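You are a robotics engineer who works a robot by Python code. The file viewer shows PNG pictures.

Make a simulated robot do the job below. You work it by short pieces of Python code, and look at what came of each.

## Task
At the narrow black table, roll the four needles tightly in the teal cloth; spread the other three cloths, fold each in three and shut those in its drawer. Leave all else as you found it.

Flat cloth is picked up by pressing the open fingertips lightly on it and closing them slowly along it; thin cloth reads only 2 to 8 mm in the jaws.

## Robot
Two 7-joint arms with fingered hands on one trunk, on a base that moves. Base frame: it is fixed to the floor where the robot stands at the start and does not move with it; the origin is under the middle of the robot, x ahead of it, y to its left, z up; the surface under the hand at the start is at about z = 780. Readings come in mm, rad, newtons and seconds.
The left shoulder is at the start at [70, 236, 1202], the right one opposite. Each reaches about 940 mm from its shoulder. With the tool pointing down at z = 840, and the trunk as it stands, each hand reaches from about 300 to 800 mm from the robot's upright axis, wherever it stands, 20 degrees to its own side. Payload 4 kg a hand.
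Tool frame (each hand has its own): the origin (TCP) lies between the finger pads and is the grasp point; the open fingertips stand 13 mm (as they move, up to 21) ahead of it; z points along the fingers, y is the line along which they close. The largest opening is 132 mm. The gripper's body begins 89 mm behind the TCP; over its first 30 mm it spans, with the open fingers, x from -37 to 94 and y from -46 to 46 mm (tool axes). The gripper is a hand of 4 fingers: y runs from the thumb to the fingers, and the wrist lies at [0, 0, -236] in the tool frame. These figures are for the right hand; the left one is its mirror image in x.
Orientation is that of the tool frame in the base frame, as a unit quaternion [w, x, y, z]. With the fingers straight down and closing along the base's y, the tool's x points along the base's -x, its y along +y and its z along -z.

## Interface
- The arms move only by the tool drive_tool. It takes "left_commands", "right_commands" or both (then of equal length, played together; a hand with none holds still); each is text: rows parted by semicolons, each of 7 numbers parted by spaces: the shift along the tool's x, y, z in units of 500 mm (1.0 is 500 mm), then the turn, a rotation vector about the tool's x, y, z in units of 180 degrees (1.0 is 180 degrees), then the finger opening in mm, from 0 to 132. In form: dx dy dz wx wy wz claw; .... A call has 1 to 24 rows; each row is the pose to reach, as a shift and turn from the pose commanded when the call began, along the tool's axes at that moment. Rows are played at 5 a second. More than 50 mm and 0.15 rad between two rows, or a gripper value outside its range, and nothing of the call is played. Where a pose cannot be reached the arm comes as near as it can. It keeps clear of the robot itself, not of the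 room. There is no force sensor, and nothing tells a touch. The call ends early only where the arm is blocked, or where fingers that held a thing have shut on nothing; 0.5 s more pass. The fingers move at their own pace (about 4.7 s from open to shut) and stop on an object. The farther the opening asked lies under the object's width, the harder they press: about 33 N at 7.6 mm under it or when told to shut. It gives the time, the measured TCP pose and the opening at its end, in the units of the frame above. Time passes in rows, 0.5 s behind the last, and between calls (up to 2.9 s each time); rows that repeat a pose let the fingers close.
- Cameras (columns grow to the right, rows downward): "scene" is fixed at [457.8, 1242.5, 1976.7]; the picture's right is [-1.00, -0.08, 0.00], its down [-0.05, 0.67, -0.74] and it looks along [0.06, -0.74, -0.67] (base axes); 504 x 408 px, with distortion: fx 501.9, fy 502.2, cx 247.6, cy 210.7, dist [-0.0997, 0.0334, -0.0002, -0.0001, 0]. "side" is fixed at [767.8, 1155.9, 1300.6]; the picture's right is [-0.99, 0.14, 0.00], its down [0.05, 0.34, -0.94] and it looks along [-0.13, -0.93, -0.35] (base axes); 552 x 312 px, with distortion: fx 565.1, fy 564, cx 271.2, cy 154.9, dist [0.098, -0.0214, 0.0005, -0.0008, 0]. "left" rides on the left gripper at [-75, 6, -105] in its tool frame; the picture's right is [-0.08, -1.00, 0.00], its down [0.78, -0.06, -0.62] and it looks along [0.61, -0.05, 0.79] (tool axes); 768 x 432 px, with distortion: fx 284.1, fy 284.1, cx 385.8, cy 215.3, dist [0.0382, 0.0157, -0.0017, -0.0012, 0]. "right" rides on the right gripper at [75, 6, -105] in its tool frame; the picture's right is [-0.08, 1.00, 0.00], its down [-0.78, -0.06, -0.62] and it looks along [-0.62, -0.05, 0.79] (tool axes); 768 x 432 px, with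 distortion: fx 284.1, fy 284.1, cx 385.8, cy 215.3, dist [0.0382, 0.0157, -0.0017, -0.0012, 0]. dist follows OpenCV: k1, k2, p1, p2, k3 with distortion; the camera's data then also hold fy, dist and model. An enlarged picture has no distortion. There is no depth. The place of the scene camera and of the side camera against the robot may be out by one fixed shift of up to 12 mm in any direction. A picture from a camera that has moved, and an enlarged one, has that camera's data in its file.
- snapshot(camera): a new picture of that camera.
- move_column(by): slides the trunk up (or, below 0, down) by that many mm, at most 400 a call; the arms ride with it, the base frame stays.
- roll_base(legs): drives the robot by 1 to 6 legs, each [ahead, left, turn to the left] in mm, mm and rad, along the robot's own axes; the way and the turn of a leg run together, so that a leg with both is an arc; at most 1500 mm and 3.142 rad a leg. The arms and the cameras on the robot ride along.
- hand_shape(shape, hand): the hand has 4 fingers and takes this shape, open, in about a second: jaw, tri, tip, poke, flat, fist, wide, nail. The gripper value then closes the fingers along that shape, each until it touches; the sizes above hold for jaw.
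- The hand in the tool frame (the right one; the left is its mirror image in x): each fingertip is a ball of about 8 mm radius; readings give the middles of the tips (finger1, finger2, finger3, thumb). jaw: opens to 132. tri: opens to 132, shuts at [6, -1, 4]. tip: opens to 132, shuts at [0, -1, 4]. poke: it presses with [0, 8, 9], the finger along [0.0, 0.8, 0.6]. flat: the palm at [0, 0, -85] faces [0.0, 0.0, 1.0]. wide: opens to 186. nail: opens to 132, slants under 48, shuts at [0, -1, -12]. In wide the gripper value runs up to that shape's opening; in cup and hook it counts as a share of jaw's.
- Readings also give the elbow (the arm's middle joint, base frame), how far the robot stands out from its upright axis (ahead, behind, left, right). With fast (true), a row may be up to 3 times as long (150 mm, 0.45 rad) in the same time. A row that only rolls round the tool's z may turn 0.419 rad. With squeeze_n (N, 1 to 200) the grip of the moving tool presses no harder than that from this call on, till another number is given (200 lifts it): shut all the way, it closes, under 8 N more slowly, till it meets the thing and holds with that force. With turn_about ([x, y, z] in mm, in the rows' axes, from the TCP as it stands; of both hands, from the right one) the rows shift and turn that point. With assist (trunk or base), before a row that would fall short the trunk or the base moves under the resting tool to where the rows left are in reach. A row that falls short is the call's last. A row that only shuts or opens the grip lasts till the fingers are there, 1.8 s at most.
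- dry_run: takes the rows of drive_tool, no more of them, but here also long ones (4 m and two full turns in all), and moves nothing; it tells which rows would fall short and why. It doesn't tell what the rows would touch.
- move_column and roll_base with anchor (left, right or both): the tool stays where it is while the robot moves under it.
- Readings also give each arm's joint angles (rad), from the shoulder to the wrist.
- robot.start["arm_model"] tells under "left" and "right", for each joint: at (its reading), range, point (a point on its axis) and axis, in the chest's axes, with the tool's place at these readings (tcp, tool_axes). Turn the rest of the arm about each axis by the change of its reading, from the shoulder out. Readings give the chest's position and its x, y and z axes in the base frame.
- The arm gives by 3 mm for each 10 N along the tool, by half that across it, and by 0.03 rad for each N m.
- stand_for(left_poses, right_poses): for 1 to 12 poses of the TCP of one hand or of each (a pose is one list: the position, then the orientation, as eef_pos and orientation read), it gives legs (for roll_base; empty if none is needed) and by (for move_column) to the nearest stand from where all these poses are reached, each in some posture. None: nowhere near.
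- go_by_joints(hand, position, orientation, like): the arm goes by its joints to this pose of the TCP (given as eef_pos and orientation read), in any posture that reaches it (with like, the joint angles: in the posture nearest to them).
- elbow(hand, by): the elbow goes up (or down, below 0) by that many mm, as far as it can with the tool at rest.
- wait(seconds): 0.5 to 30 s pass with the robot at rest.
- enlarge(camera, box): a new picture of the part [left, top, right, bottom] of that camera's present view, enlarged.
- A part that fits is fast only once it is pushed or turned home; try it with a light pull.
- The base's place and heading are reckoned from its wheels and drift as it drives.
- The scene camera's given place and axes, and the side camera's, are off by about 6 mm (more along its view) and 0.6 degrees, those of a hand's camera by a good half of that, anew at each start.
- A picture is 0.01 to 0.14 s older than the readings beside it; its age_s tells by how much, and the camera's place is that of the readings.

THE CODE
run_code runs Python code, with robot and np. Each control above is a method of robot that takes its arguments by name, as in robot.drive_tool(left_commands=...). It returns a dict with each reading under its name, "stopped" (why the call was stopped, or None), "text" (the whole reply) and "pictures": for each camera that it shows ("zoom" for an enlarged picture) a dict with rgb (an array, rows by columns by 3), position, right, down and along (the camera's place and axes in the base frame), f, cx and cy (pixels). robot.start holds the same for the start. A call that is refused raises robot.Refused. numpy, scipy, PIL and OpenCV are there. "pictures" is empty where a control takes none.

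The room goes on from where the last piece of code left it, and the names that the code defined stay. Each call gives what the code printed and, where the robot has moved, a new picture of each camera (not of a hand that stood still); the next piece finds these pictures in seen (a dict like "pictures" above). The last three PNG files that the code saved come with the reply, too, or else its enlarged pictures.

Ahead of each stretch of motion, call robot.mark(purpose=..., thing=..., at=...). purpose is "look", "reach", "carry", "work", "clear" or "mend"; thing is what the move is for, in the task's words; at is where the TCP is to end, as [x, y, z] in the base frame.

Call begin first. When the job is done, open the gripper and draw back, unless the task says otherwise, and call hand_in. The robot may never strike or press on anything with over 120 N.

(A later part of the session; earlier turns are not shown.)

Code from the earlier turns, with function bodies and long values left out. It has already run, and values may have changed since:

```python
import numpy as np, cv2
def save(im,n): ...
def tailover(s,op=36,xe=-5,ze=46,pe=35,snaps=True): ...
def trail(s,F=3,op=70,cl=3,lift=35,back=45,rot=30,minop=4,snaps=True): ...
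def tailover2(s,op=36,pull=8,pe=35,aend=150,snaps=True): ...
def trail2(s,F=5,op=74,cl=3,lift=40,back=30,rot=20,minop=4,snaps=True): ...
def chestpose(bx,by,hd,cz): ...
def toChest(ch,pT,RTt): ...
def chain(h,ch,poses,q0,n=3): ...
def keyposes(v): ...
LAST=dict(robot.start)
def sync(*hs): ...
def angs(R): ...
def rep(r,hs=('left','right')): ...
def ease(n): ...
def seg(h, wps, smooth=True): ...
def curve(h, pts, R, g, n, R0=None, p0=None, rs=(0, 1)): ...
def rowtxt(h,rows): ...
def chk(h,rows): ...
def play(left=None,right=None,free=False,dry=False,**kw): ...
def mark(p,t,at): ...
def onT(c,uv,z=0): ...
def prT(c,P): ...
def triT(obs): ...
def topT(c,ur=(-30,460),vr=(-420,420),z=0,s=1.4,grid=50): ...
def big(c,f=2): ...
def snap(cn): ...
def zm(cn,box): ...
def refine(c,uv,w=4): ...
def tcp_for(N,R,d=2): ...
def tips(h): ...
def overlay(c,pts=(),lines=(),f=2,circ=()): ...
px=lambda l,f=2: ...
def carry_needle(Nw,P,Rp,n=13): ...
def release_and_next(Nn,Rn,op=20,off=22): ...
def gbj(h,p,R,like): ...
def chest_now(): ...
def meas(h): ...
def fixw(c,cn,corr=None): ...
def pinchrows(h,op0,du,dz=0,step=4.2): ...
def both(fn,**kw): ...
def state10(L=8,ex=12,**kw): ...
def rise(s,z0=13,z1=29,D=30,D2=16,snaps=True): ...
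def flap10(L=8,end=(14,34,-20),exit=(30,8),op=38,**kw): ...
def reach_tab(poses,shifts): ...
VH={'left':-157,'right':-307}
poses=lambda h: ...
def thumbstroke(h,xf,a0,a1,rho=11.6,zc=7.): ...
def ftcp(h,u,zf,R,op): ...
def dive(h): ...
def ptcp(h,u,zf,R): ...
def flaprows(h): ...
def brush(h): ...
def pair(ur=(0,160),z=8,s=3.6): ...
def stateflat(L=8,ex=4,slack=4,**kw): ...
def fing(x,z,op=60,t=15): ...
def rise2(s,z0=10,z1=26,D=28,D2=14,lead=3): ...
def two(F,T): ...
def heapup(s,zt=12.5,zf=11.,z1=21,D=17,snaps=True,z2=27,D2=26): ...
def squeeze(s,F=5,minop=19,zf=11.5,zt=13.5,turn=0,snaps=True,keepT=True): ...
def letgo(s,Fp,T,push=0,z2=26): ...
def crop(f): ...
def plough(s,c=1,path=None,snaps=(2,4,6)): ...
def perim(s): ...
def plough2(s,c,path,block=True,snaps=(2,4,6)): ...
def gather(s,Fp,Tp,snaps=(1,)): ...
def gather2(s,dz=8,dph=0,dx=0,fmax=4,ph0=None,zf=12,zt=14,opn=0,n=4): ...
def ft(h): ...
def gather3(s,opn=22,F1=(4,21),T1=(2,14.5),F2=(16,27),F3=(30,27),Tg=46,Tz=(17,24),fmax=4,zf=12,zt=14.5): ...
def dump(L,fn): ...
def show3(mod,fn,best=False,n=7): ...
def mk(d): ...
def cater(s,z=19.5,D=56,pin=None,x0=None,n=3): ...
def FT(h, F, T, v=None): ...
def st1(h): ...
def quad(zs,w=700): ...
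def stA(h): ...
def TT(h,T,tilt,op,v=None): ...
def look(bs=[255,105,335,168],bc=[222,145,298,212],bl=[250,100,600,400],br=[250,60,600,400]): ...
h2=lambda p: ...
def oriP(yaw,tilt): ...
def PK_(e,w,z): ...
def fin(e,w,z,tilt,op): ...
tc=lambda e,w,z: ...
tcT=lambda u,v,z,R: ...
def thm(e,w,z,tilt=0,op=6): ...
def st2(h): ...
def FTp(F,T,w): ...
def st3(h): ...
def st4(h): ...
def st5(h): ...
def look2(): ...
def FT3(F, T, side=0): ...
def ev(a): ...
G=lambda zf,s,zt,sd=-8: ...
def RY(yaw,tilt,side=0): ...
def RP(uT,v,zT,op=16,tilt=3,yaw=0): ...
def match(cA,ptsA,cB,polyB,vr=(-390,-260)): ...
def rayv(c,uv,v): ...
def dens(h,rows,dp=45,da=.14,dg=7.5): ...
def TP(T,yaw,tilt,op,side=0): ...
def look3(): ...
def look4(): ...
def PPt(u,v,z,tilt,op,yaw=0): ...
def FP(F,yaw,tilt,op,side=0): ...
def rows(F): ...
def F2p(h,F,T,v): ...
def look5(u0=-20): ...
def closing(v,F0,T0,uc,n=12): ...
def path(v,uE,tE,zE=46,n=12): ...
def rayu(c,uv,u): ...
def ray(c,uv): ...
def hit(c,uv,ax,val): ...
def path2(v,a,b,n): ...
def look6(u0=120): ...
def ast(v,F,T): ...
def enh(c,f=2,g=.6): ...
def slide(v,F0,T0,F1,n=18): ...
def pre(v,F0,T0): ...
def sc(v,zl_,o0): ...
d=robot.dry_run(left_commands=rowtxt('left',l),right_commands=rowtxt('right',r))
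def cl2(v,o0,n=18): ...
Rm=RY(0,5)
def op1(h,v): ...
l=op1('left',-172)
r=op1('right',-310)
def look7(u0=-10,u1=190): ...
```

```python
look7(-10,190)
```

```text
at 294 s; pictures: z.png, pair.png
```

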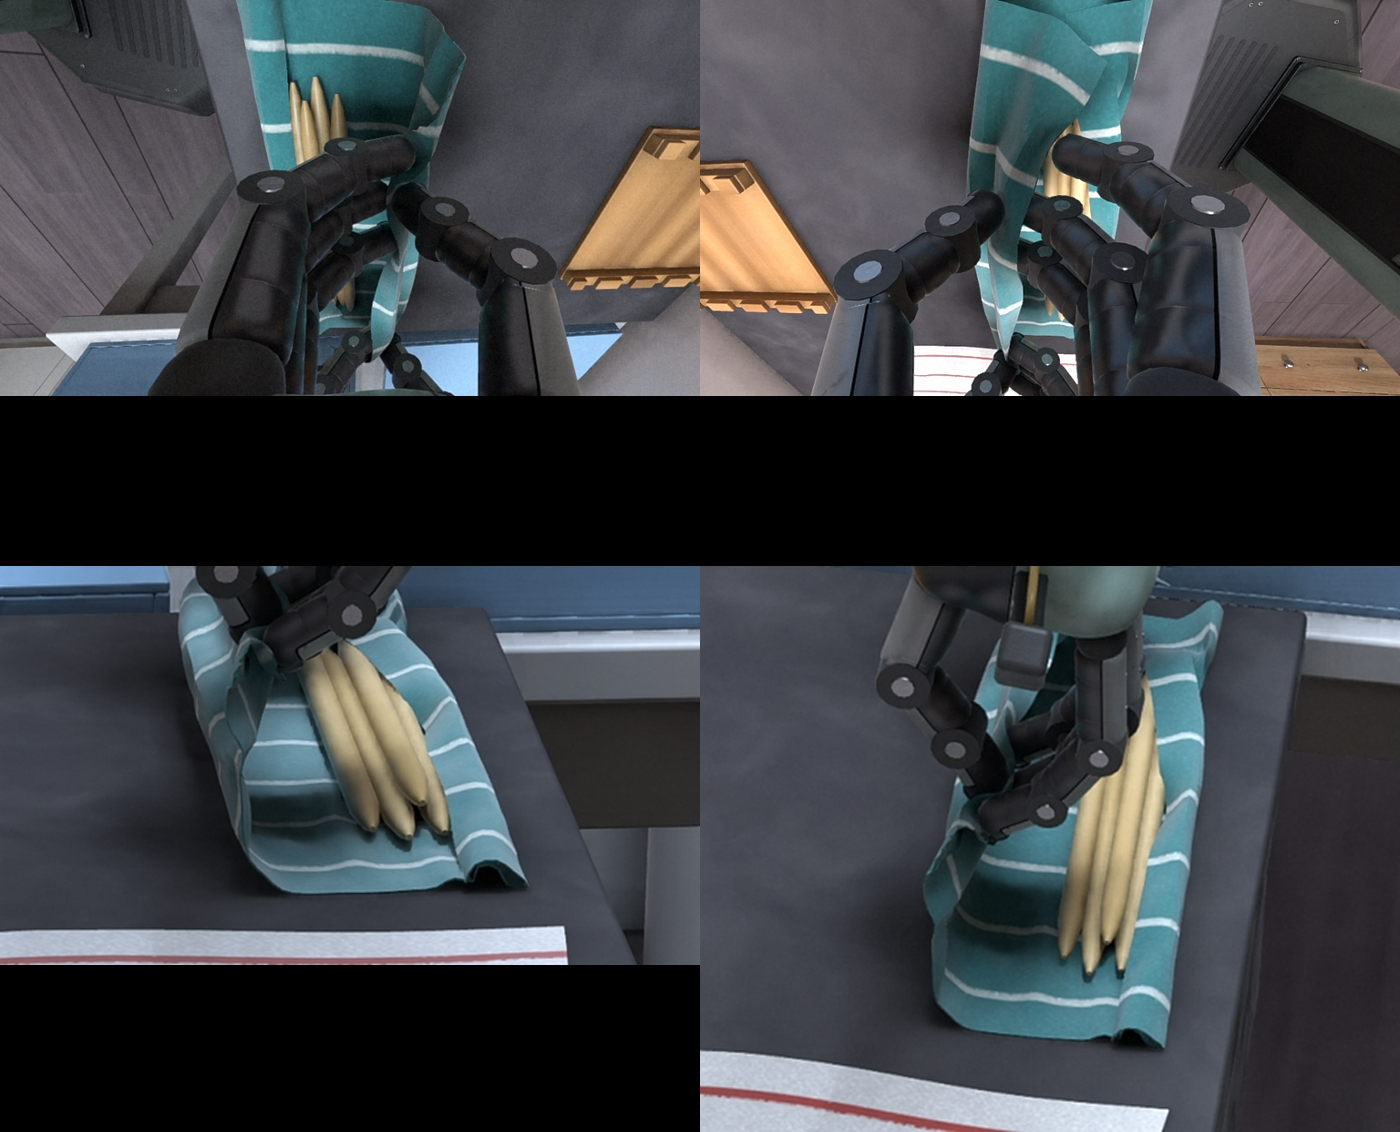

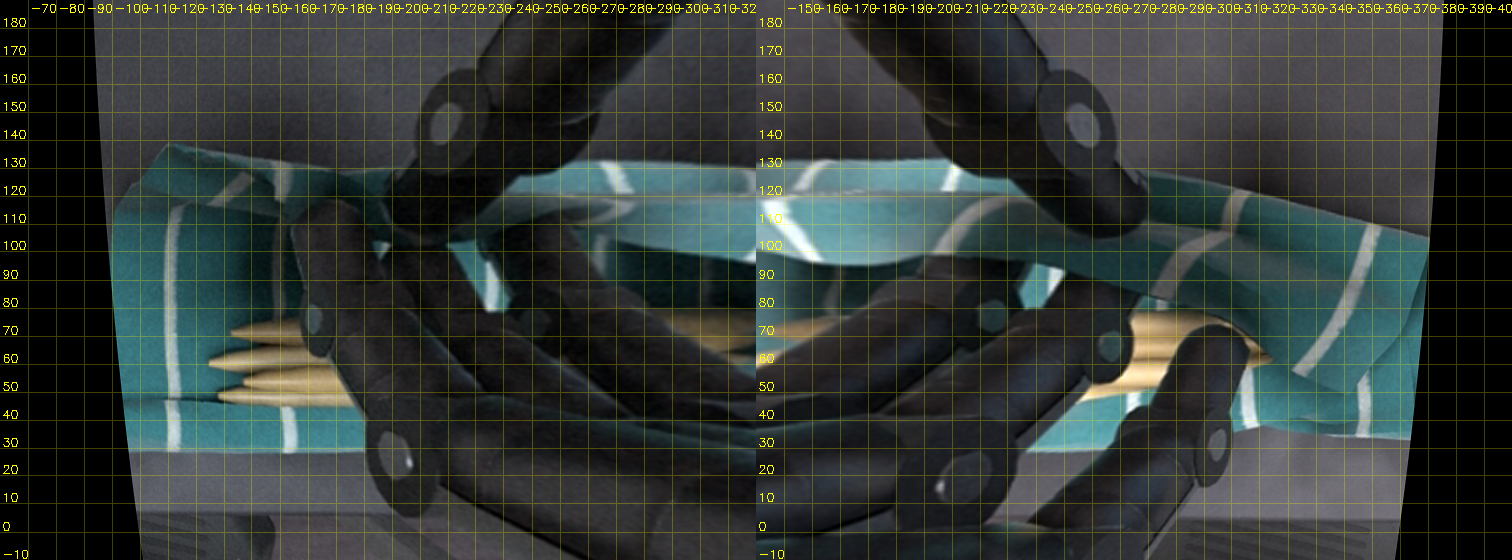

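```python
a=zm('side',[280,140,330,168]);b=zm('scene',[250,188,290,214]);c=zm('left',[230,0,440,130]);d=zm('right',[380,0,560,130])
save(np.vstack([cv2.resize(a['rgb'],(1400,784),interpolation=cv2.INTER_CUBIC),cv2.resize(b['rgb'],(1400,910),interpolation=cv2.INTER_CUBIC)]),'z.png')
save(quad([c,d]),'y.png')
print(a['rgb'].shape,b['rgb'].shape)
```

```text
(315, 552, 3) (408, 504, 3)
at 294 s; pictures: z.png, y.png
```

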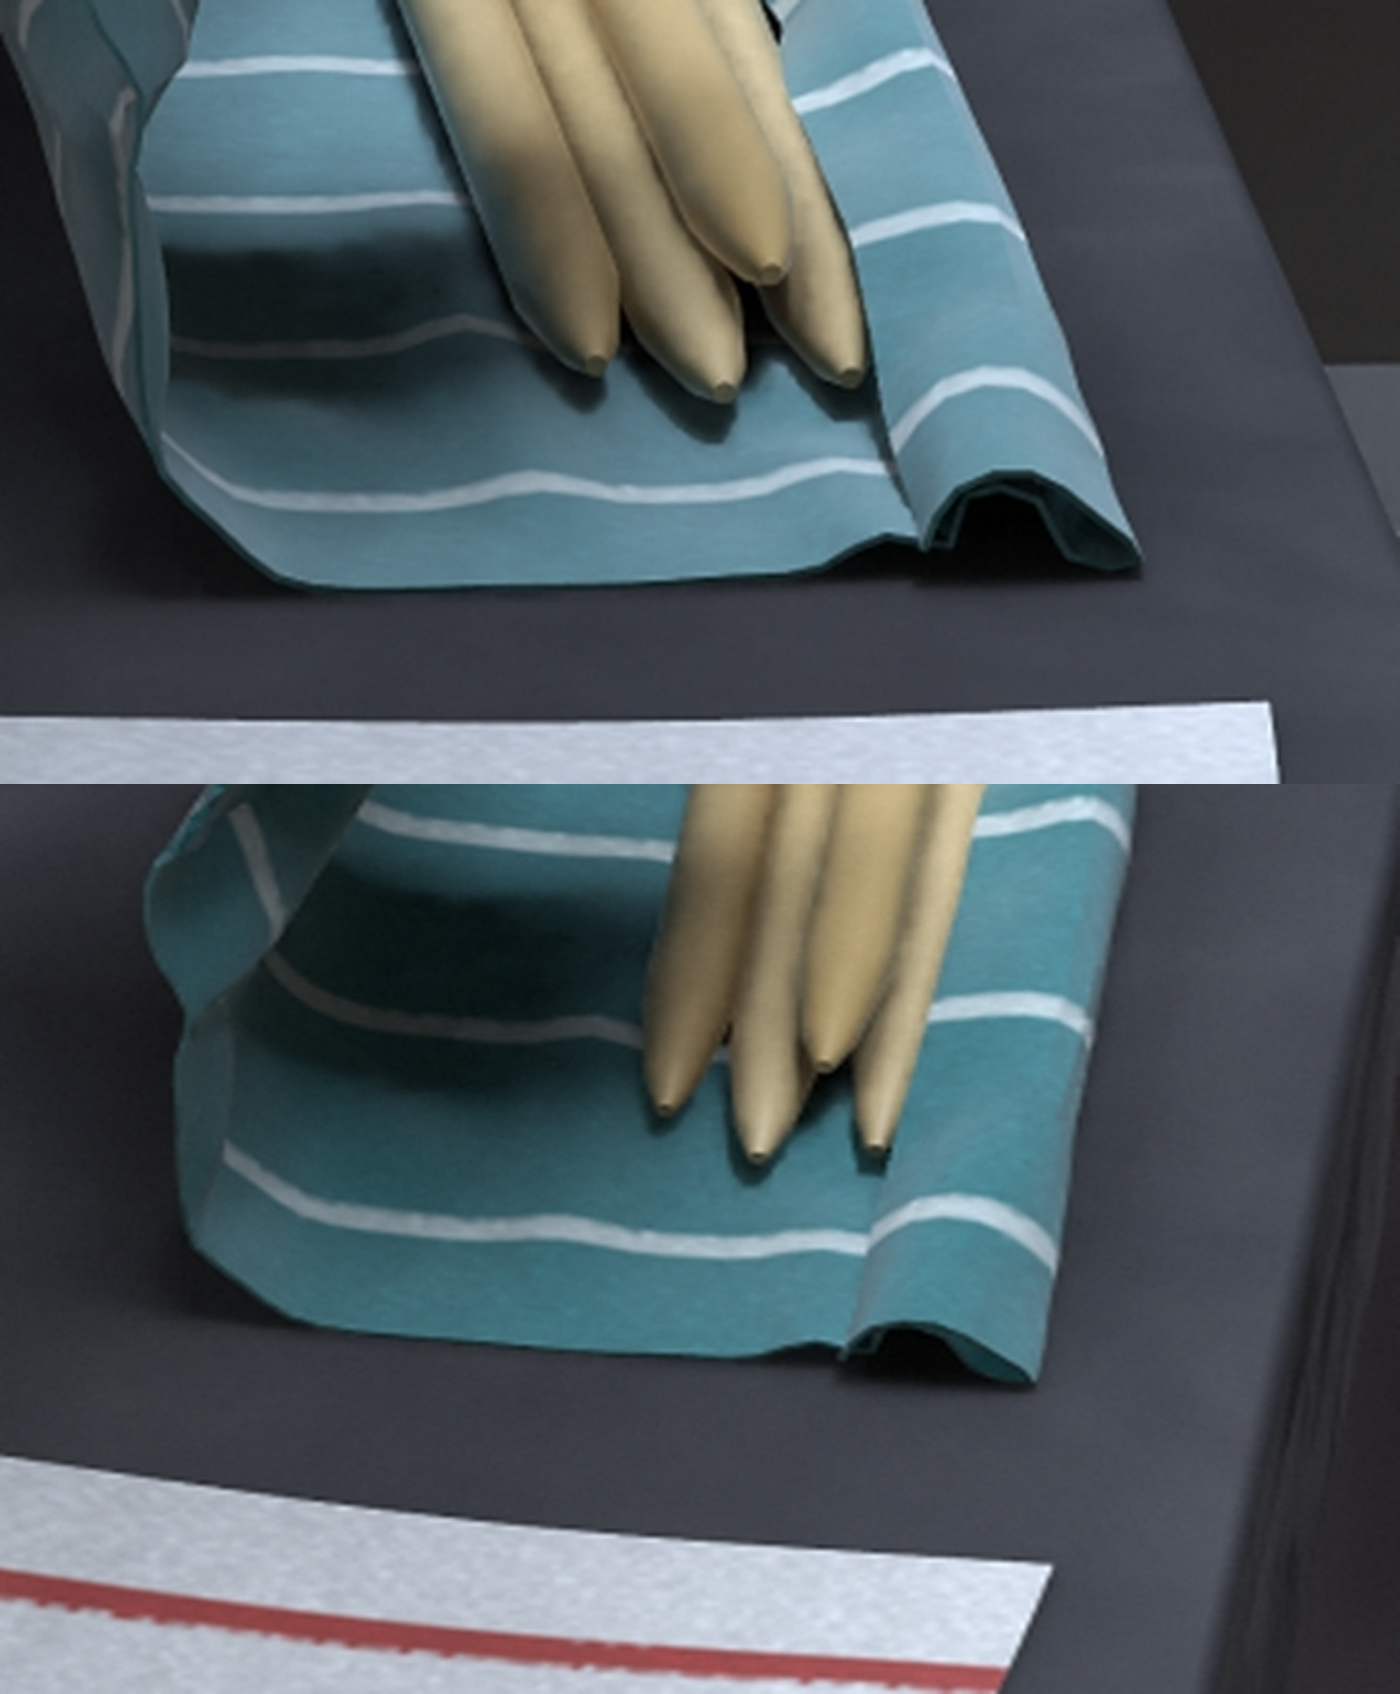

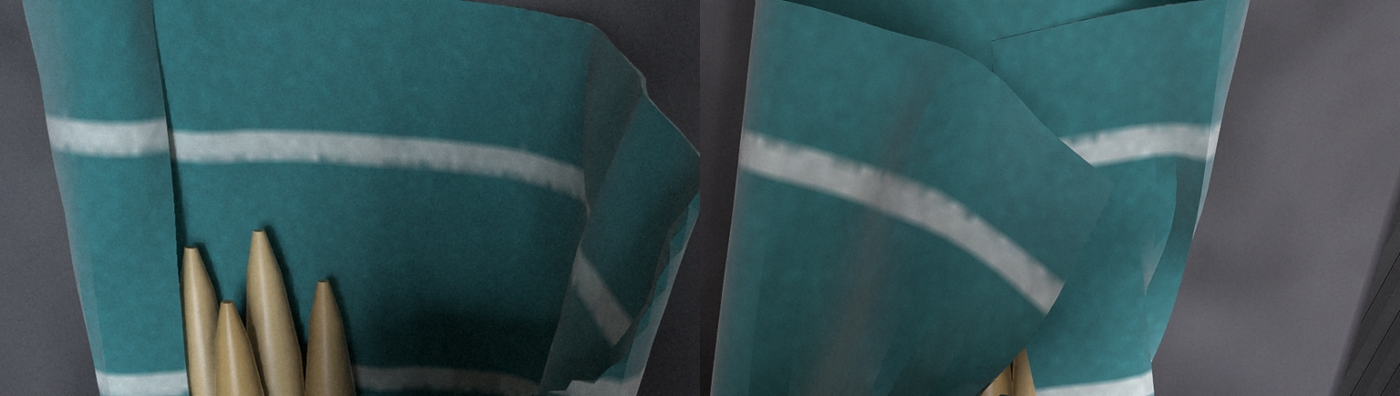

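```python
import types,os
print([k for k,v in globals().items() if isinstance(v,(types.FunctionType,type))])
for h in ('left','right'):
    print(h)
    m=robot.start['arm_model'][h]
    print(m if not isinstance(m,dict) else {k:v for k,v in m.items()})
print(os.listdir('.'),os.cpu_count())
import shutil; print(shutil.which('gcc'),shutil.which('cc'),shutil.which('clang'))
try:
    import numba; print('numba')
except Exception as e: print(e)
print(LAST.keys())
```

```text
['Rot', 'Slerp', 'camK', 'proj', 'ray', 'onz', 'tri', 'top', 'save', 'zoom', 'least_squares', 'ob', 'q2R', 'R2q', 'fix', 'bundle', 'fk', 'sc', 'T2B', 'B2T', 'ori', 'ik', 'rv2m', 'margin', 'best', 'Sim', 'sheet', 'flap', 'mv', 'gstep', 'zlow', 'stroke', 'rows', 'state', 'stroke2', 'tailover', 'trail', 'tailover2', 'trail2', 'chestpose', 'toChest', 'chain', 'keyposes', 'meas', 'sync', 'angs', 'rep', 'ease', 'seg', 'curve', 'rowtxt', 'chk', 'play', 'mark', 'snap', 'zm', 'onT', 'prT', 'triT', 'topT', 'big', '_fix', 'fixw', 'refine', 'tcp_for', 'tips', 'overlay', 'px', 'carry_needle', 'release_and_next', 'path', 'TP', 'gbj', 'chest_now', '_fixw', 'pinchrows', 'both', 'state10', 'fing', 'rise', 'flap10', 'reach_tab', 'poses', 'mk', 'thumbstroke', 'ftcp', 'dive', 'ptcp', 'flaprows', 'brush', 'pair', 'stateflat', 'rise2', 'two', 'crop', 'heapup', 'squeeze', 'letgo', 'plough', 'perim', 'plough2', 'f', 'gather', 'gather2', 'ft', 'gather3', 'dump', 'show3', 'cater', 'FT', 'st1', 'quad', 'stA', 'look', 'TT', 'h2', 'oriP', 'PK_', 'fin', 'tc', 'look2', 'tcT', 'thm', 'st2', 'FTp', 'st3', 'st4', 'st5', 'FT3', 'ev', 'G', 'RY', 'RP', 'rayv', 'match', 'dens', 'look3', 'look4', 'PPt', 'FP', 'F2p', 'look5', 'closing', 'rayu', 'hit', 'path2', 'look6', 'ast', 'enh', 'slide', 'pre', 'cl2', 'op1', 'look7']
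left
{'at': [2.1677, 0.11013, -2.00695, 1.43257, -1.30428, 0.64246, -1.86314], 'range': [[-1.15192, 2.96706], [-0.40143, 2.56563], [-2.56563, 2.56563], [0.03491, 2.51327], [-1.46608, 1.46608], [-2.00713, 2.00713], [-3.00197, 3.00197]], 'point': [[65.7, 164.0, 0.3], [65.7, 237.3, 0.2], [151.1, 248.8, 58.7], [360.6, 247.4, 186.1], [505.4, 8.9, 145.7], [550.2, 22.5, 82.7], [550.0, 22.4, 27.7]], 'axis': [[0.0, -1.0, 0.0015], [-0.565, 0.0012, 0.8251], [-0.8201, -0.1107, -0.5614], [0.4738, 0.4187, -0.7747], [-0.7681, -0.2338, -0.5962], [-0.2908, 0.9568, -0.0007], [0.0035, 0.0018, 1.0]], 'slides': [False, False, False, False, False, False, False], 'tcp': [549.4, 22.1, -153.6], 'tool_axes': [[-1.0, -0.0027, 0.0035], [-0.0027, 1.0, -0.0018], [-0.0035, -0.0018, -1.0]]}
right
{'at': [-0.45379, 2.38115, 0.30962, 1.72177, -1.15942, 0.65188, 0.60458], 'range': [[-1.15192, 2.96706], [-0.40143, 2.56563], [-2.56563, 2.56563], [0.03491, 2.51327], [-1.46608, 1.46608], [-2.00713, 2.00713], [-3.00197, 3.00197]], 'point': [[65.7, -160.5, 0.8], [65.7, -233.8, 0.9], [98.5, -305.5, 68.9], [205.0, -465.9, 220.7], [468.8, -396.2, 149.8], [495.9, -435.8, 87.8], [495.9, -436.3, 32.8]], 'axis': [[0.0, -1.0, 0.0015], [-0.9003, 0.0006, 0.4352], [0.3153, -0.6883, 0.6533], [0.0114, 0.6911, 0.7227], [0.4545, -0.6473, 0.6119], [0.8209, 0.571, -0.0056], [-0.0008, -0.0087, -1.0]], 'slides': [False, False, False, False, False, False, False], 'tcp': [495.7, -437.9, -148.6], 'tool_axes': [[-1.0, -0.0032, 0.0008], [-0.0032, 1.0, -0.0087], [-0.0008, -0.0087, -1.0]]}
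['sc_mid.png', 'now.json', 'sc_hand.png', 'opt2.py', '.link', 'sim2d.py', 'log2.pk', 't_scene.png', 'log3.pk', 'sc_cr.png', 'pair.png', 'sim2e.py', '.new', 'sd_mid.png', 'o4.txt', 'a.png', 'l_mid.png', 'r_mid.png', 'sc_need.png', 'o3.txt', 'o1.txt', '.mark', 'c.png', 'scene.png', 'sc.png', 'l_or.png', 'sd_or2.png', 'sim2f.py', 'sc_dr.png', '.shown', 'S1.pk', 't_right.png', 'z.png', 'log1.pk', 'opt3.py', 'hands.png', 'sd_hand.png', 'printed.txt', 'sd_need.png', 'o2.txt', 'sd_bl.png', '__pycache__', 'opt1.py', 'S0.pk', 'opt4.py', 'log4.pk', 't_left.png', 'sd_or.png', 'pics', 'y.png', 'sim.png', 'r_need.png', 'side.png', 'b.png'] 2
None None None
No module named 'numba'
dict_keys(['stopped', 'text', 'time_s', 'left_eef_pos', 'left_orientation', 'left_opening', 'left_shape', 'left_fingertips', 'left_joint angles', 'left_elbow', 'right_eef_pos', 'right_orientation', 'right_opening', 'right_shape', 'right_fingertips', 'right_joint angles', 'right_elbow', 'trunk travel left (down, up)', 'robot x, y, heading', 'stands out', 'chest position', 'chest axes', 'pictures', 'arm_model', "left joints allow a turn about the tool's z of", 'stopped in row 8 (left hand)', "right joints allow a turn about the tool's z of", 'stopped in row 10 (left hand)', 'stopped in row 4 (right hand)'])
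at 294 s; pictures: none, as the robot has not moved
```

```python
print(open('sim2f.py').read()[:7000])
print(robot.start['text'][:3000])
```

```text
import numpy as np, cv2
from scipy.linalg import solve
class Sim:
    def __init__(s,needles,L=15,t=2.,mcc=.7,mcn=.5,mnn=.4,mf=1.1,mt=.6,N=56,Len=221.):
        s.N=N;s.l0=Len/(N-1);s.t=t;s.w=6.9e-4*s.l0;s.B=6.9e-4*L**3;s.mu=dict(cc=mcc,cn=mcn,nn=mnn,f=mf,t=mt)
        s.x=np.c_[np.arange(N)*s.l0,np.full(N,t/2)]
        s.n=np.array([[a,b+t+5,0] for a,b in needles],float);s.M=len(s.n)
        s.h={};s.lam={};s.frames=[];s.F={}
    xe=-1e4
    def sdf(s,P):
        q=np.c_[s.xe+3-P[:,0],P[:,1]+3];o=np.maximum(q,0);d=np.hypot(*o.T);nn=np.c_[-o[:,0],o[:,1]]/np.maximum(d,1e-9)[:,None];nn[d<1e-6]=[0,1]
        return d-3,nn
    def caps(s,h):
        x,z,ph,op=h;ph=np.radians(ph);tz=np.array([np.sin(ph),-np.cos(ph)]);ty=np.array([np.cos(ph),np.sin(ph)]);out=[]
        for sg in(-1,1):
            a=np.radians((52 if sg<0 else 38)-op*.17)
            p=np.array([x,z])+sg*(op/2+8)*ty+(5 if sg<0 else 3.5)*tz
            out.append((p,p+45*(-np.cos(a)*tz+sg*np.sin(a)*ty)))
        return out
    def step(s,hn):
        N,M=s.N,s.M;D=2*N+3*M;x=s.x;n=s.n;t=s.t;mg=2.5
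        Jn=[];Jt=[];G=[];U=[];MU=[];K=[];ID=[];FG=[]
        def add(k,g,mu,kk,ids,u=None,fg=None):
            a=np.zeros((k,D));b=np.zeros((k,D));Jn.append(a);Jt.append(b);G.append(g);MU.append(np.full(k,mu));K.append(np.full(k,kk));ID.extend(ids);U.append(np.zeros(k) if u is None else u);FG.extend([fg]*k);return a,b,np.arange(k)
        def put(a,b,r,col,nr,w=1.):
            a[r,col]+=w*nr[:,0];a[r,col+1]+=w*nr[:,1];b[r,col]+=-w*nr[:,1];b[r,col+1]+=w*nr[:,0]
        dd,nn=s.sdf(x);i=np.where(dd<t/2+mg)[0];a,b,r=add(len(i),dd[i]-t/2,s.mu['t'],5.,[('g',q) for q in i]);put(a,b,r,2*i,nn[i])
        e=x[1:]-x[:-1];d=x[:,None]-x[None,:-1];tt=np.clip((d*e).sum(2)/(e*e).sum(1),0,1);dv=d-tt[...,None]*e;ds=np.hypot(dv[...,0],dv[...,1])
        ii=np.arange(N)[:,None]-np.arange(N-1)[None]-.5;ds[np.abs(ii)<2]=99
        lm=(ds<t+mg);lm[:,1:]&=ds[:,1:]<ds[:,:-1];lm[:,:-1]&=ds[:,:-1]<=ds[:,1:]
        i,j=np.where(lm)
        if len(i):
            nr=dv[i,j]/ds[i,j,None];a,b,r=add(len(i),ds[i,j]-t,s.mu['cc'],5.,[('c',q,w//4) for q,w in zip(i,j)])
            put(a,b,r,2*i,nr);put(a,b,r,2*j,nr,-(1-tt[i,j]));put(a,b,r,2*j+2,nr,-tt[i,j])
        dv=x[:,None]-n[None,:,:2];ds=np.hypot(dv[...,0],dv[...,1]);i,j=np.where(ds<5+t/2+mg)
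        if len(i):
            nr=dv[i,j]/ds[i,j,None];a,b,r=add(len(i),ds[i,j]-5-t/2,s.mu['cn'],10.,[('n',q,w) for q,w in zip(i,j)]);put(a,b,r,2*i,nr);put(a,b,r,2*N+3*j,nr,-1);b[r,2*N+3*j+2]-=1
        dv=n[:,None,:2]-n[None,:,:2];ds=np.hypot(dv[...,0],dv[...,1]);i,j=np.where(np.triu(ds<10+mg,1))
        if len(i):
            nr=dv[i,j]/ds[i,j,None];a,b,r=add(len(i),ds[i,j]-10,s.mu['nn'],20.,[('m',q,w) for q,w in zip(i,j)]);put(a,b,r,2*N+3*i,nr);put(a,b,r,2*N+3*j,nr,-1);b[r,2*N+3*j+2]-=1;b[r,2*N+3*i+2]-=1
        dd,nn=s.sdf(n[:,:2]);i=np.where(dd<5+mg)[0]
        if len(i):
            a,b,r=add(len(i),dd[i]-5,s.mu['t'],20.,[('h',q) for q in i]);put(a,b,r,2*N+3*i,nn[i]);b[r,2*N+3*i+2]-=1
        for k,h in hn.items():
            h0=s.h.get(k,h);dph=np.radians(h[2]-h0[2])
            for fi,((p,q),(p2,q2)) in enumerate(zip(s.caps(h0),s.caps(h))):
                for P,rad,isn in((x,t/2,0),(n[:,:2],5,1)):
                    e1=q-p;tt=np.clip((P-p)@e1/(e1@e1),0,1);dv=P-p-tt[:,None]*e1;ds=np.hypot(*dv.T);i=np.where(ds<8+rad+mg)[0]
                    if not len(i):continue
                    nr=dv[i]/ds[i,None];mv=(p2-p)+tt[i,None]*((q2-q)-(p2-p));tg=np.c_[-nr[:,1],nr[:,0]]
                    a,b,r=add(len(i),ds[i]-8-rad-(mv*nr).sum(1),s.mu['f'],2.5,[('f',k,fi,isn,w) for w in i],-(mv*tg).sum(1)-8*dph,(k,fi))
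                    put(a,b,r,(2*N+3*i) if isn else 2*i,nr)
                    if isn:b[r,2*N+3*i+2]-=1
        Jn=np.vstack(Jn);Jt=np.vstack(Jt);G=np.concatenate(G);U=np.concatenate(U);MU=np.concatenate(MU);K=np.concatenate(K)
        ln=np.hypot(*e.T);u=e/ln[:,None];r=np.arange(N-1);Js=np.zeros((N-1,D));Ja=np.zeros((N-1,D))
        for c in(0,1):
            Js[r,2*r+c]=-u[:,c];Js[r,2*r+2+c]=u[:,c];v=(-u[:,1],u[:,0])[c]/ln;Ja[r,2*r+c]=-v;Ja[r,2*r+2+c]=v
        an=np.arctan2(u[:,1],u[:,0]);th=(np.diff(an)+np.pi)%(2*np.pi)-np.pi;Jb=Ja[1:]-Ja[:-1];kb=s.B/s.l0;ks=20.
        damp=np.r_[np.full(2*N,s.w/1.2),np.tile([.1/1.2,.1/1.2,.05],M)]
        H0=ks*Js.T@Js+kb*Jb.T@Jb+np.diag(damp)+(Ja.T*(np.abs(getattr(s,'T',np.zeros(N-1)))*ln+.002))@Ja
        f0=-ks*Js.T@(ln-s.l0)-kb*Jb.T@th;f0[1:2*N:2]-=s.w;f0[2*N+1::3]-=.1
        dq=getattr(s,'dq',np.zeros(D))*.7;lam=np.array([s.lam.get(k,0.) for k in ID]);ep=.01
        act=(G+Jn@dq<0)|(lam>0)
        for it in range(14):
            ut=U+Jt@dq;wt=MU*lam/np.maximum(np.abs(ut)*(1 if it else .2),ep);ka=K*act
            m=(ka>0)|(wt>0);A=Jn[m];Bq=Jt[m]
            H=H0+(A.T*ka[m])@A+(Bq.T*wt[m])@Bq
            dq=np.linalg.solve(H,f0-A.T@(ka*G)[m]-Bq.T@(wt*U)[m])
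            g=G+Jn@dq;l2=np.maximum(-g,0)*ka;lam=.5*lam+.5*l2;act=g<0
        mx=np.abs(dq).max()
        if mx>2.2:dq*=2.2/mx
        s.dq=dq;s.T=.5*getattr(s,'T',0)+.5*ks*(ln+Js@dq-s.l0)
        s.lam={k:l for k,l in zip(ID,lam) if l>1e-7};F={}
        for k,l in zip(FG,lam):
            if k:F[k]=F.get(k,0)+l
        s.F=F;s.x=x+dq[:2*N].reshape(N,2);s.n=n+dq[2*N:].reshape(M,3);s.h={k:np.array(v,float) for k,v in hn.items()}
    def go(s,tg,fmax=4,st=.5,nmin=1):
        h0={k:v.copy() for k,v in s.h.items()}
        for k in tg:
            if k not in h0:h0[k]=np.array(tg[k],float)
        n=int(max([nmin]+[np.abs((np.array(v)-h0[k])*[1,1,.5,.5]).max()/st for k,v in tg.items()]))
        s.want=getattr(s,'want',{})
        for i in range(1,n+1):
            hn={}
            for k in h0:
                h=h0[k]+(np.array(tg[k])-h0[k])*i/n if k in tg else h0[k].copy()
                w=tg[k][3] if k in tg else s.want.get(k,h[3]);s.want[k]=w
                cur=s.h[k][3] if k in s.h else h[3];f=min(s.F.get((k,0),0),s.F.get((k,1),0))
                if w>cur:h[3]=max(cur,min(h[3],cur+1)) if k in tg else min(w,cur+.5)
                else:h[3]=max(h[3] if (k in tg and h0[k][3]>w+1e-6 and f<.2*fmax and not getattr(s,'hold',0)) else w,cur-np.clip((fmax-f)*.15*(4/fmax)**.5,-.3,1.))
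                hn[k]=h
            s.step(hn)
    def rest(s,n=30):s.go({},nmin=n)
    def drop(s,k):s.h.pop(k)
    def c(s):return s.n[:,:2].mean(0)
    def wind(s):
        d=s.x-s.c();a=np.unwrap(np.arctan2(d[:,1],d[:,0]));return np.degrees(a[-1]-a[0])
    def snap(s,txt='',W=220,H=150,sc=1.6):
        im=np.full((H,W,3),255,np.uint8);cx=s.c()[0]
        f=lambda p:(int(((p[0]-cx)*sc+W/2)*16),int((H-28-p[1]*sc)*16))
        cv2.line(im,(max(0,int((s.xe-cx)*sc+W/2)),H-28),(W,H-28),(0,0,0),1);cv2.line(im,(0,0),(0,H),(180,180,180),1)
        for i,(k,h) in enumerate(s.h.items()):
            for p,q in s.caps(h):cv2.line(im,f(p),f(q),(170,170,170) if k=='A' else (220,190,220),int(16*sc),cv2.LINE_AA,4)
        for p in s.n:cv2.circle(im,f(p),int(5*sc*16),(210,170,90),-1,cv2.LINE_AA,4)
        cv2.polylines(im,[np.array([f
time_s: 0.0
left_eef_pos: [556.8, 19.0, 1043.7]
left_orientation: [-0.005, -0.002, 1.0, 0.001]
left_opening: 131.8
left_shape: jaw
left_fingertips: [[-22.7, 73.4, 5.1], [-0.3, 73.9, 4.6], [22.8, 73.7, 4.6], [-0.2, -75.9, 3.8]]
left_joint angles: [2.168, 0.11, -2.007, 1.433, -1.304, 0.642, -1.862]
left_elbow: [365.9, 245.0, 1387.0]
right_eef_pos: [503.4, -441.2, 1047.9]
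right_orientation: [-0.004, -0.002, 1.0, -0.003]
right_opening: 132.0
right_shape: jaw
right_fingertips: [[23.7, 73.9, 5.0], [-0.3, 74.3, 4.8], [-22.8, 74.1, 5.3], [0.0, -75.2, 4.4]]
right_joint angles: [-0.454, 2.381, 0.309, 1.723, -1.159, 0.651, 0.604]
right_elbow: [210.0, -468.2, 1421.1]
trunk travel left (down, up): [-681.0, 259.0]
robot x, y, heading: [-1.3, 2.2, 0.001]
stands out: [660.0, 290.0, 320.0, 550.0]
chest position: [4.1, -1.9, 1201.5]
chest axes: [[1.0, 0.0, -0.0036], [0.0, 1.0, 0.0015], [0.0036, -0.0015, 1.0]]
at 294 s; pictures: none, as the robot has not moved
```

```python
cl=snap('left');cr=snap('right')
save(np.vstack([enh(cl,2,.7),enh(cr,2,.7)]),'a.png')
a=zm('side',[240,85,350,170]);b=zm('scene',[225,140,305,215])
save(np.vstack([cv2.resize(a['rgb'],(1400,790),interpolation=cv2.INTER_CUBIC),cv2.resize(b['rgb'],(1400,1133),interpolation=cv2.INTER_CUBIC)]),'z.png')
save(quad([zm('left',[330,170,450,400]),zm('right',[330,170,450,400])]),'y.png')
print(tips('left').round(1),tips('right').round(1))
```

```text
[[  96.5 -150.2   67.7]
 [  88.2 -172.3   64.5]
 [  95.2 -195.3   67.7]
 [ 105.3 -171.9   69.5]] [[  67.9 -332.1   62.3]
 [  88.2 -309.4   62.1]
 [  95.9 -286.6   66.9]
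 [ 104.4 -309.9   68.2]]
at 294 s; pictures: a.png, z.png, y.png
```

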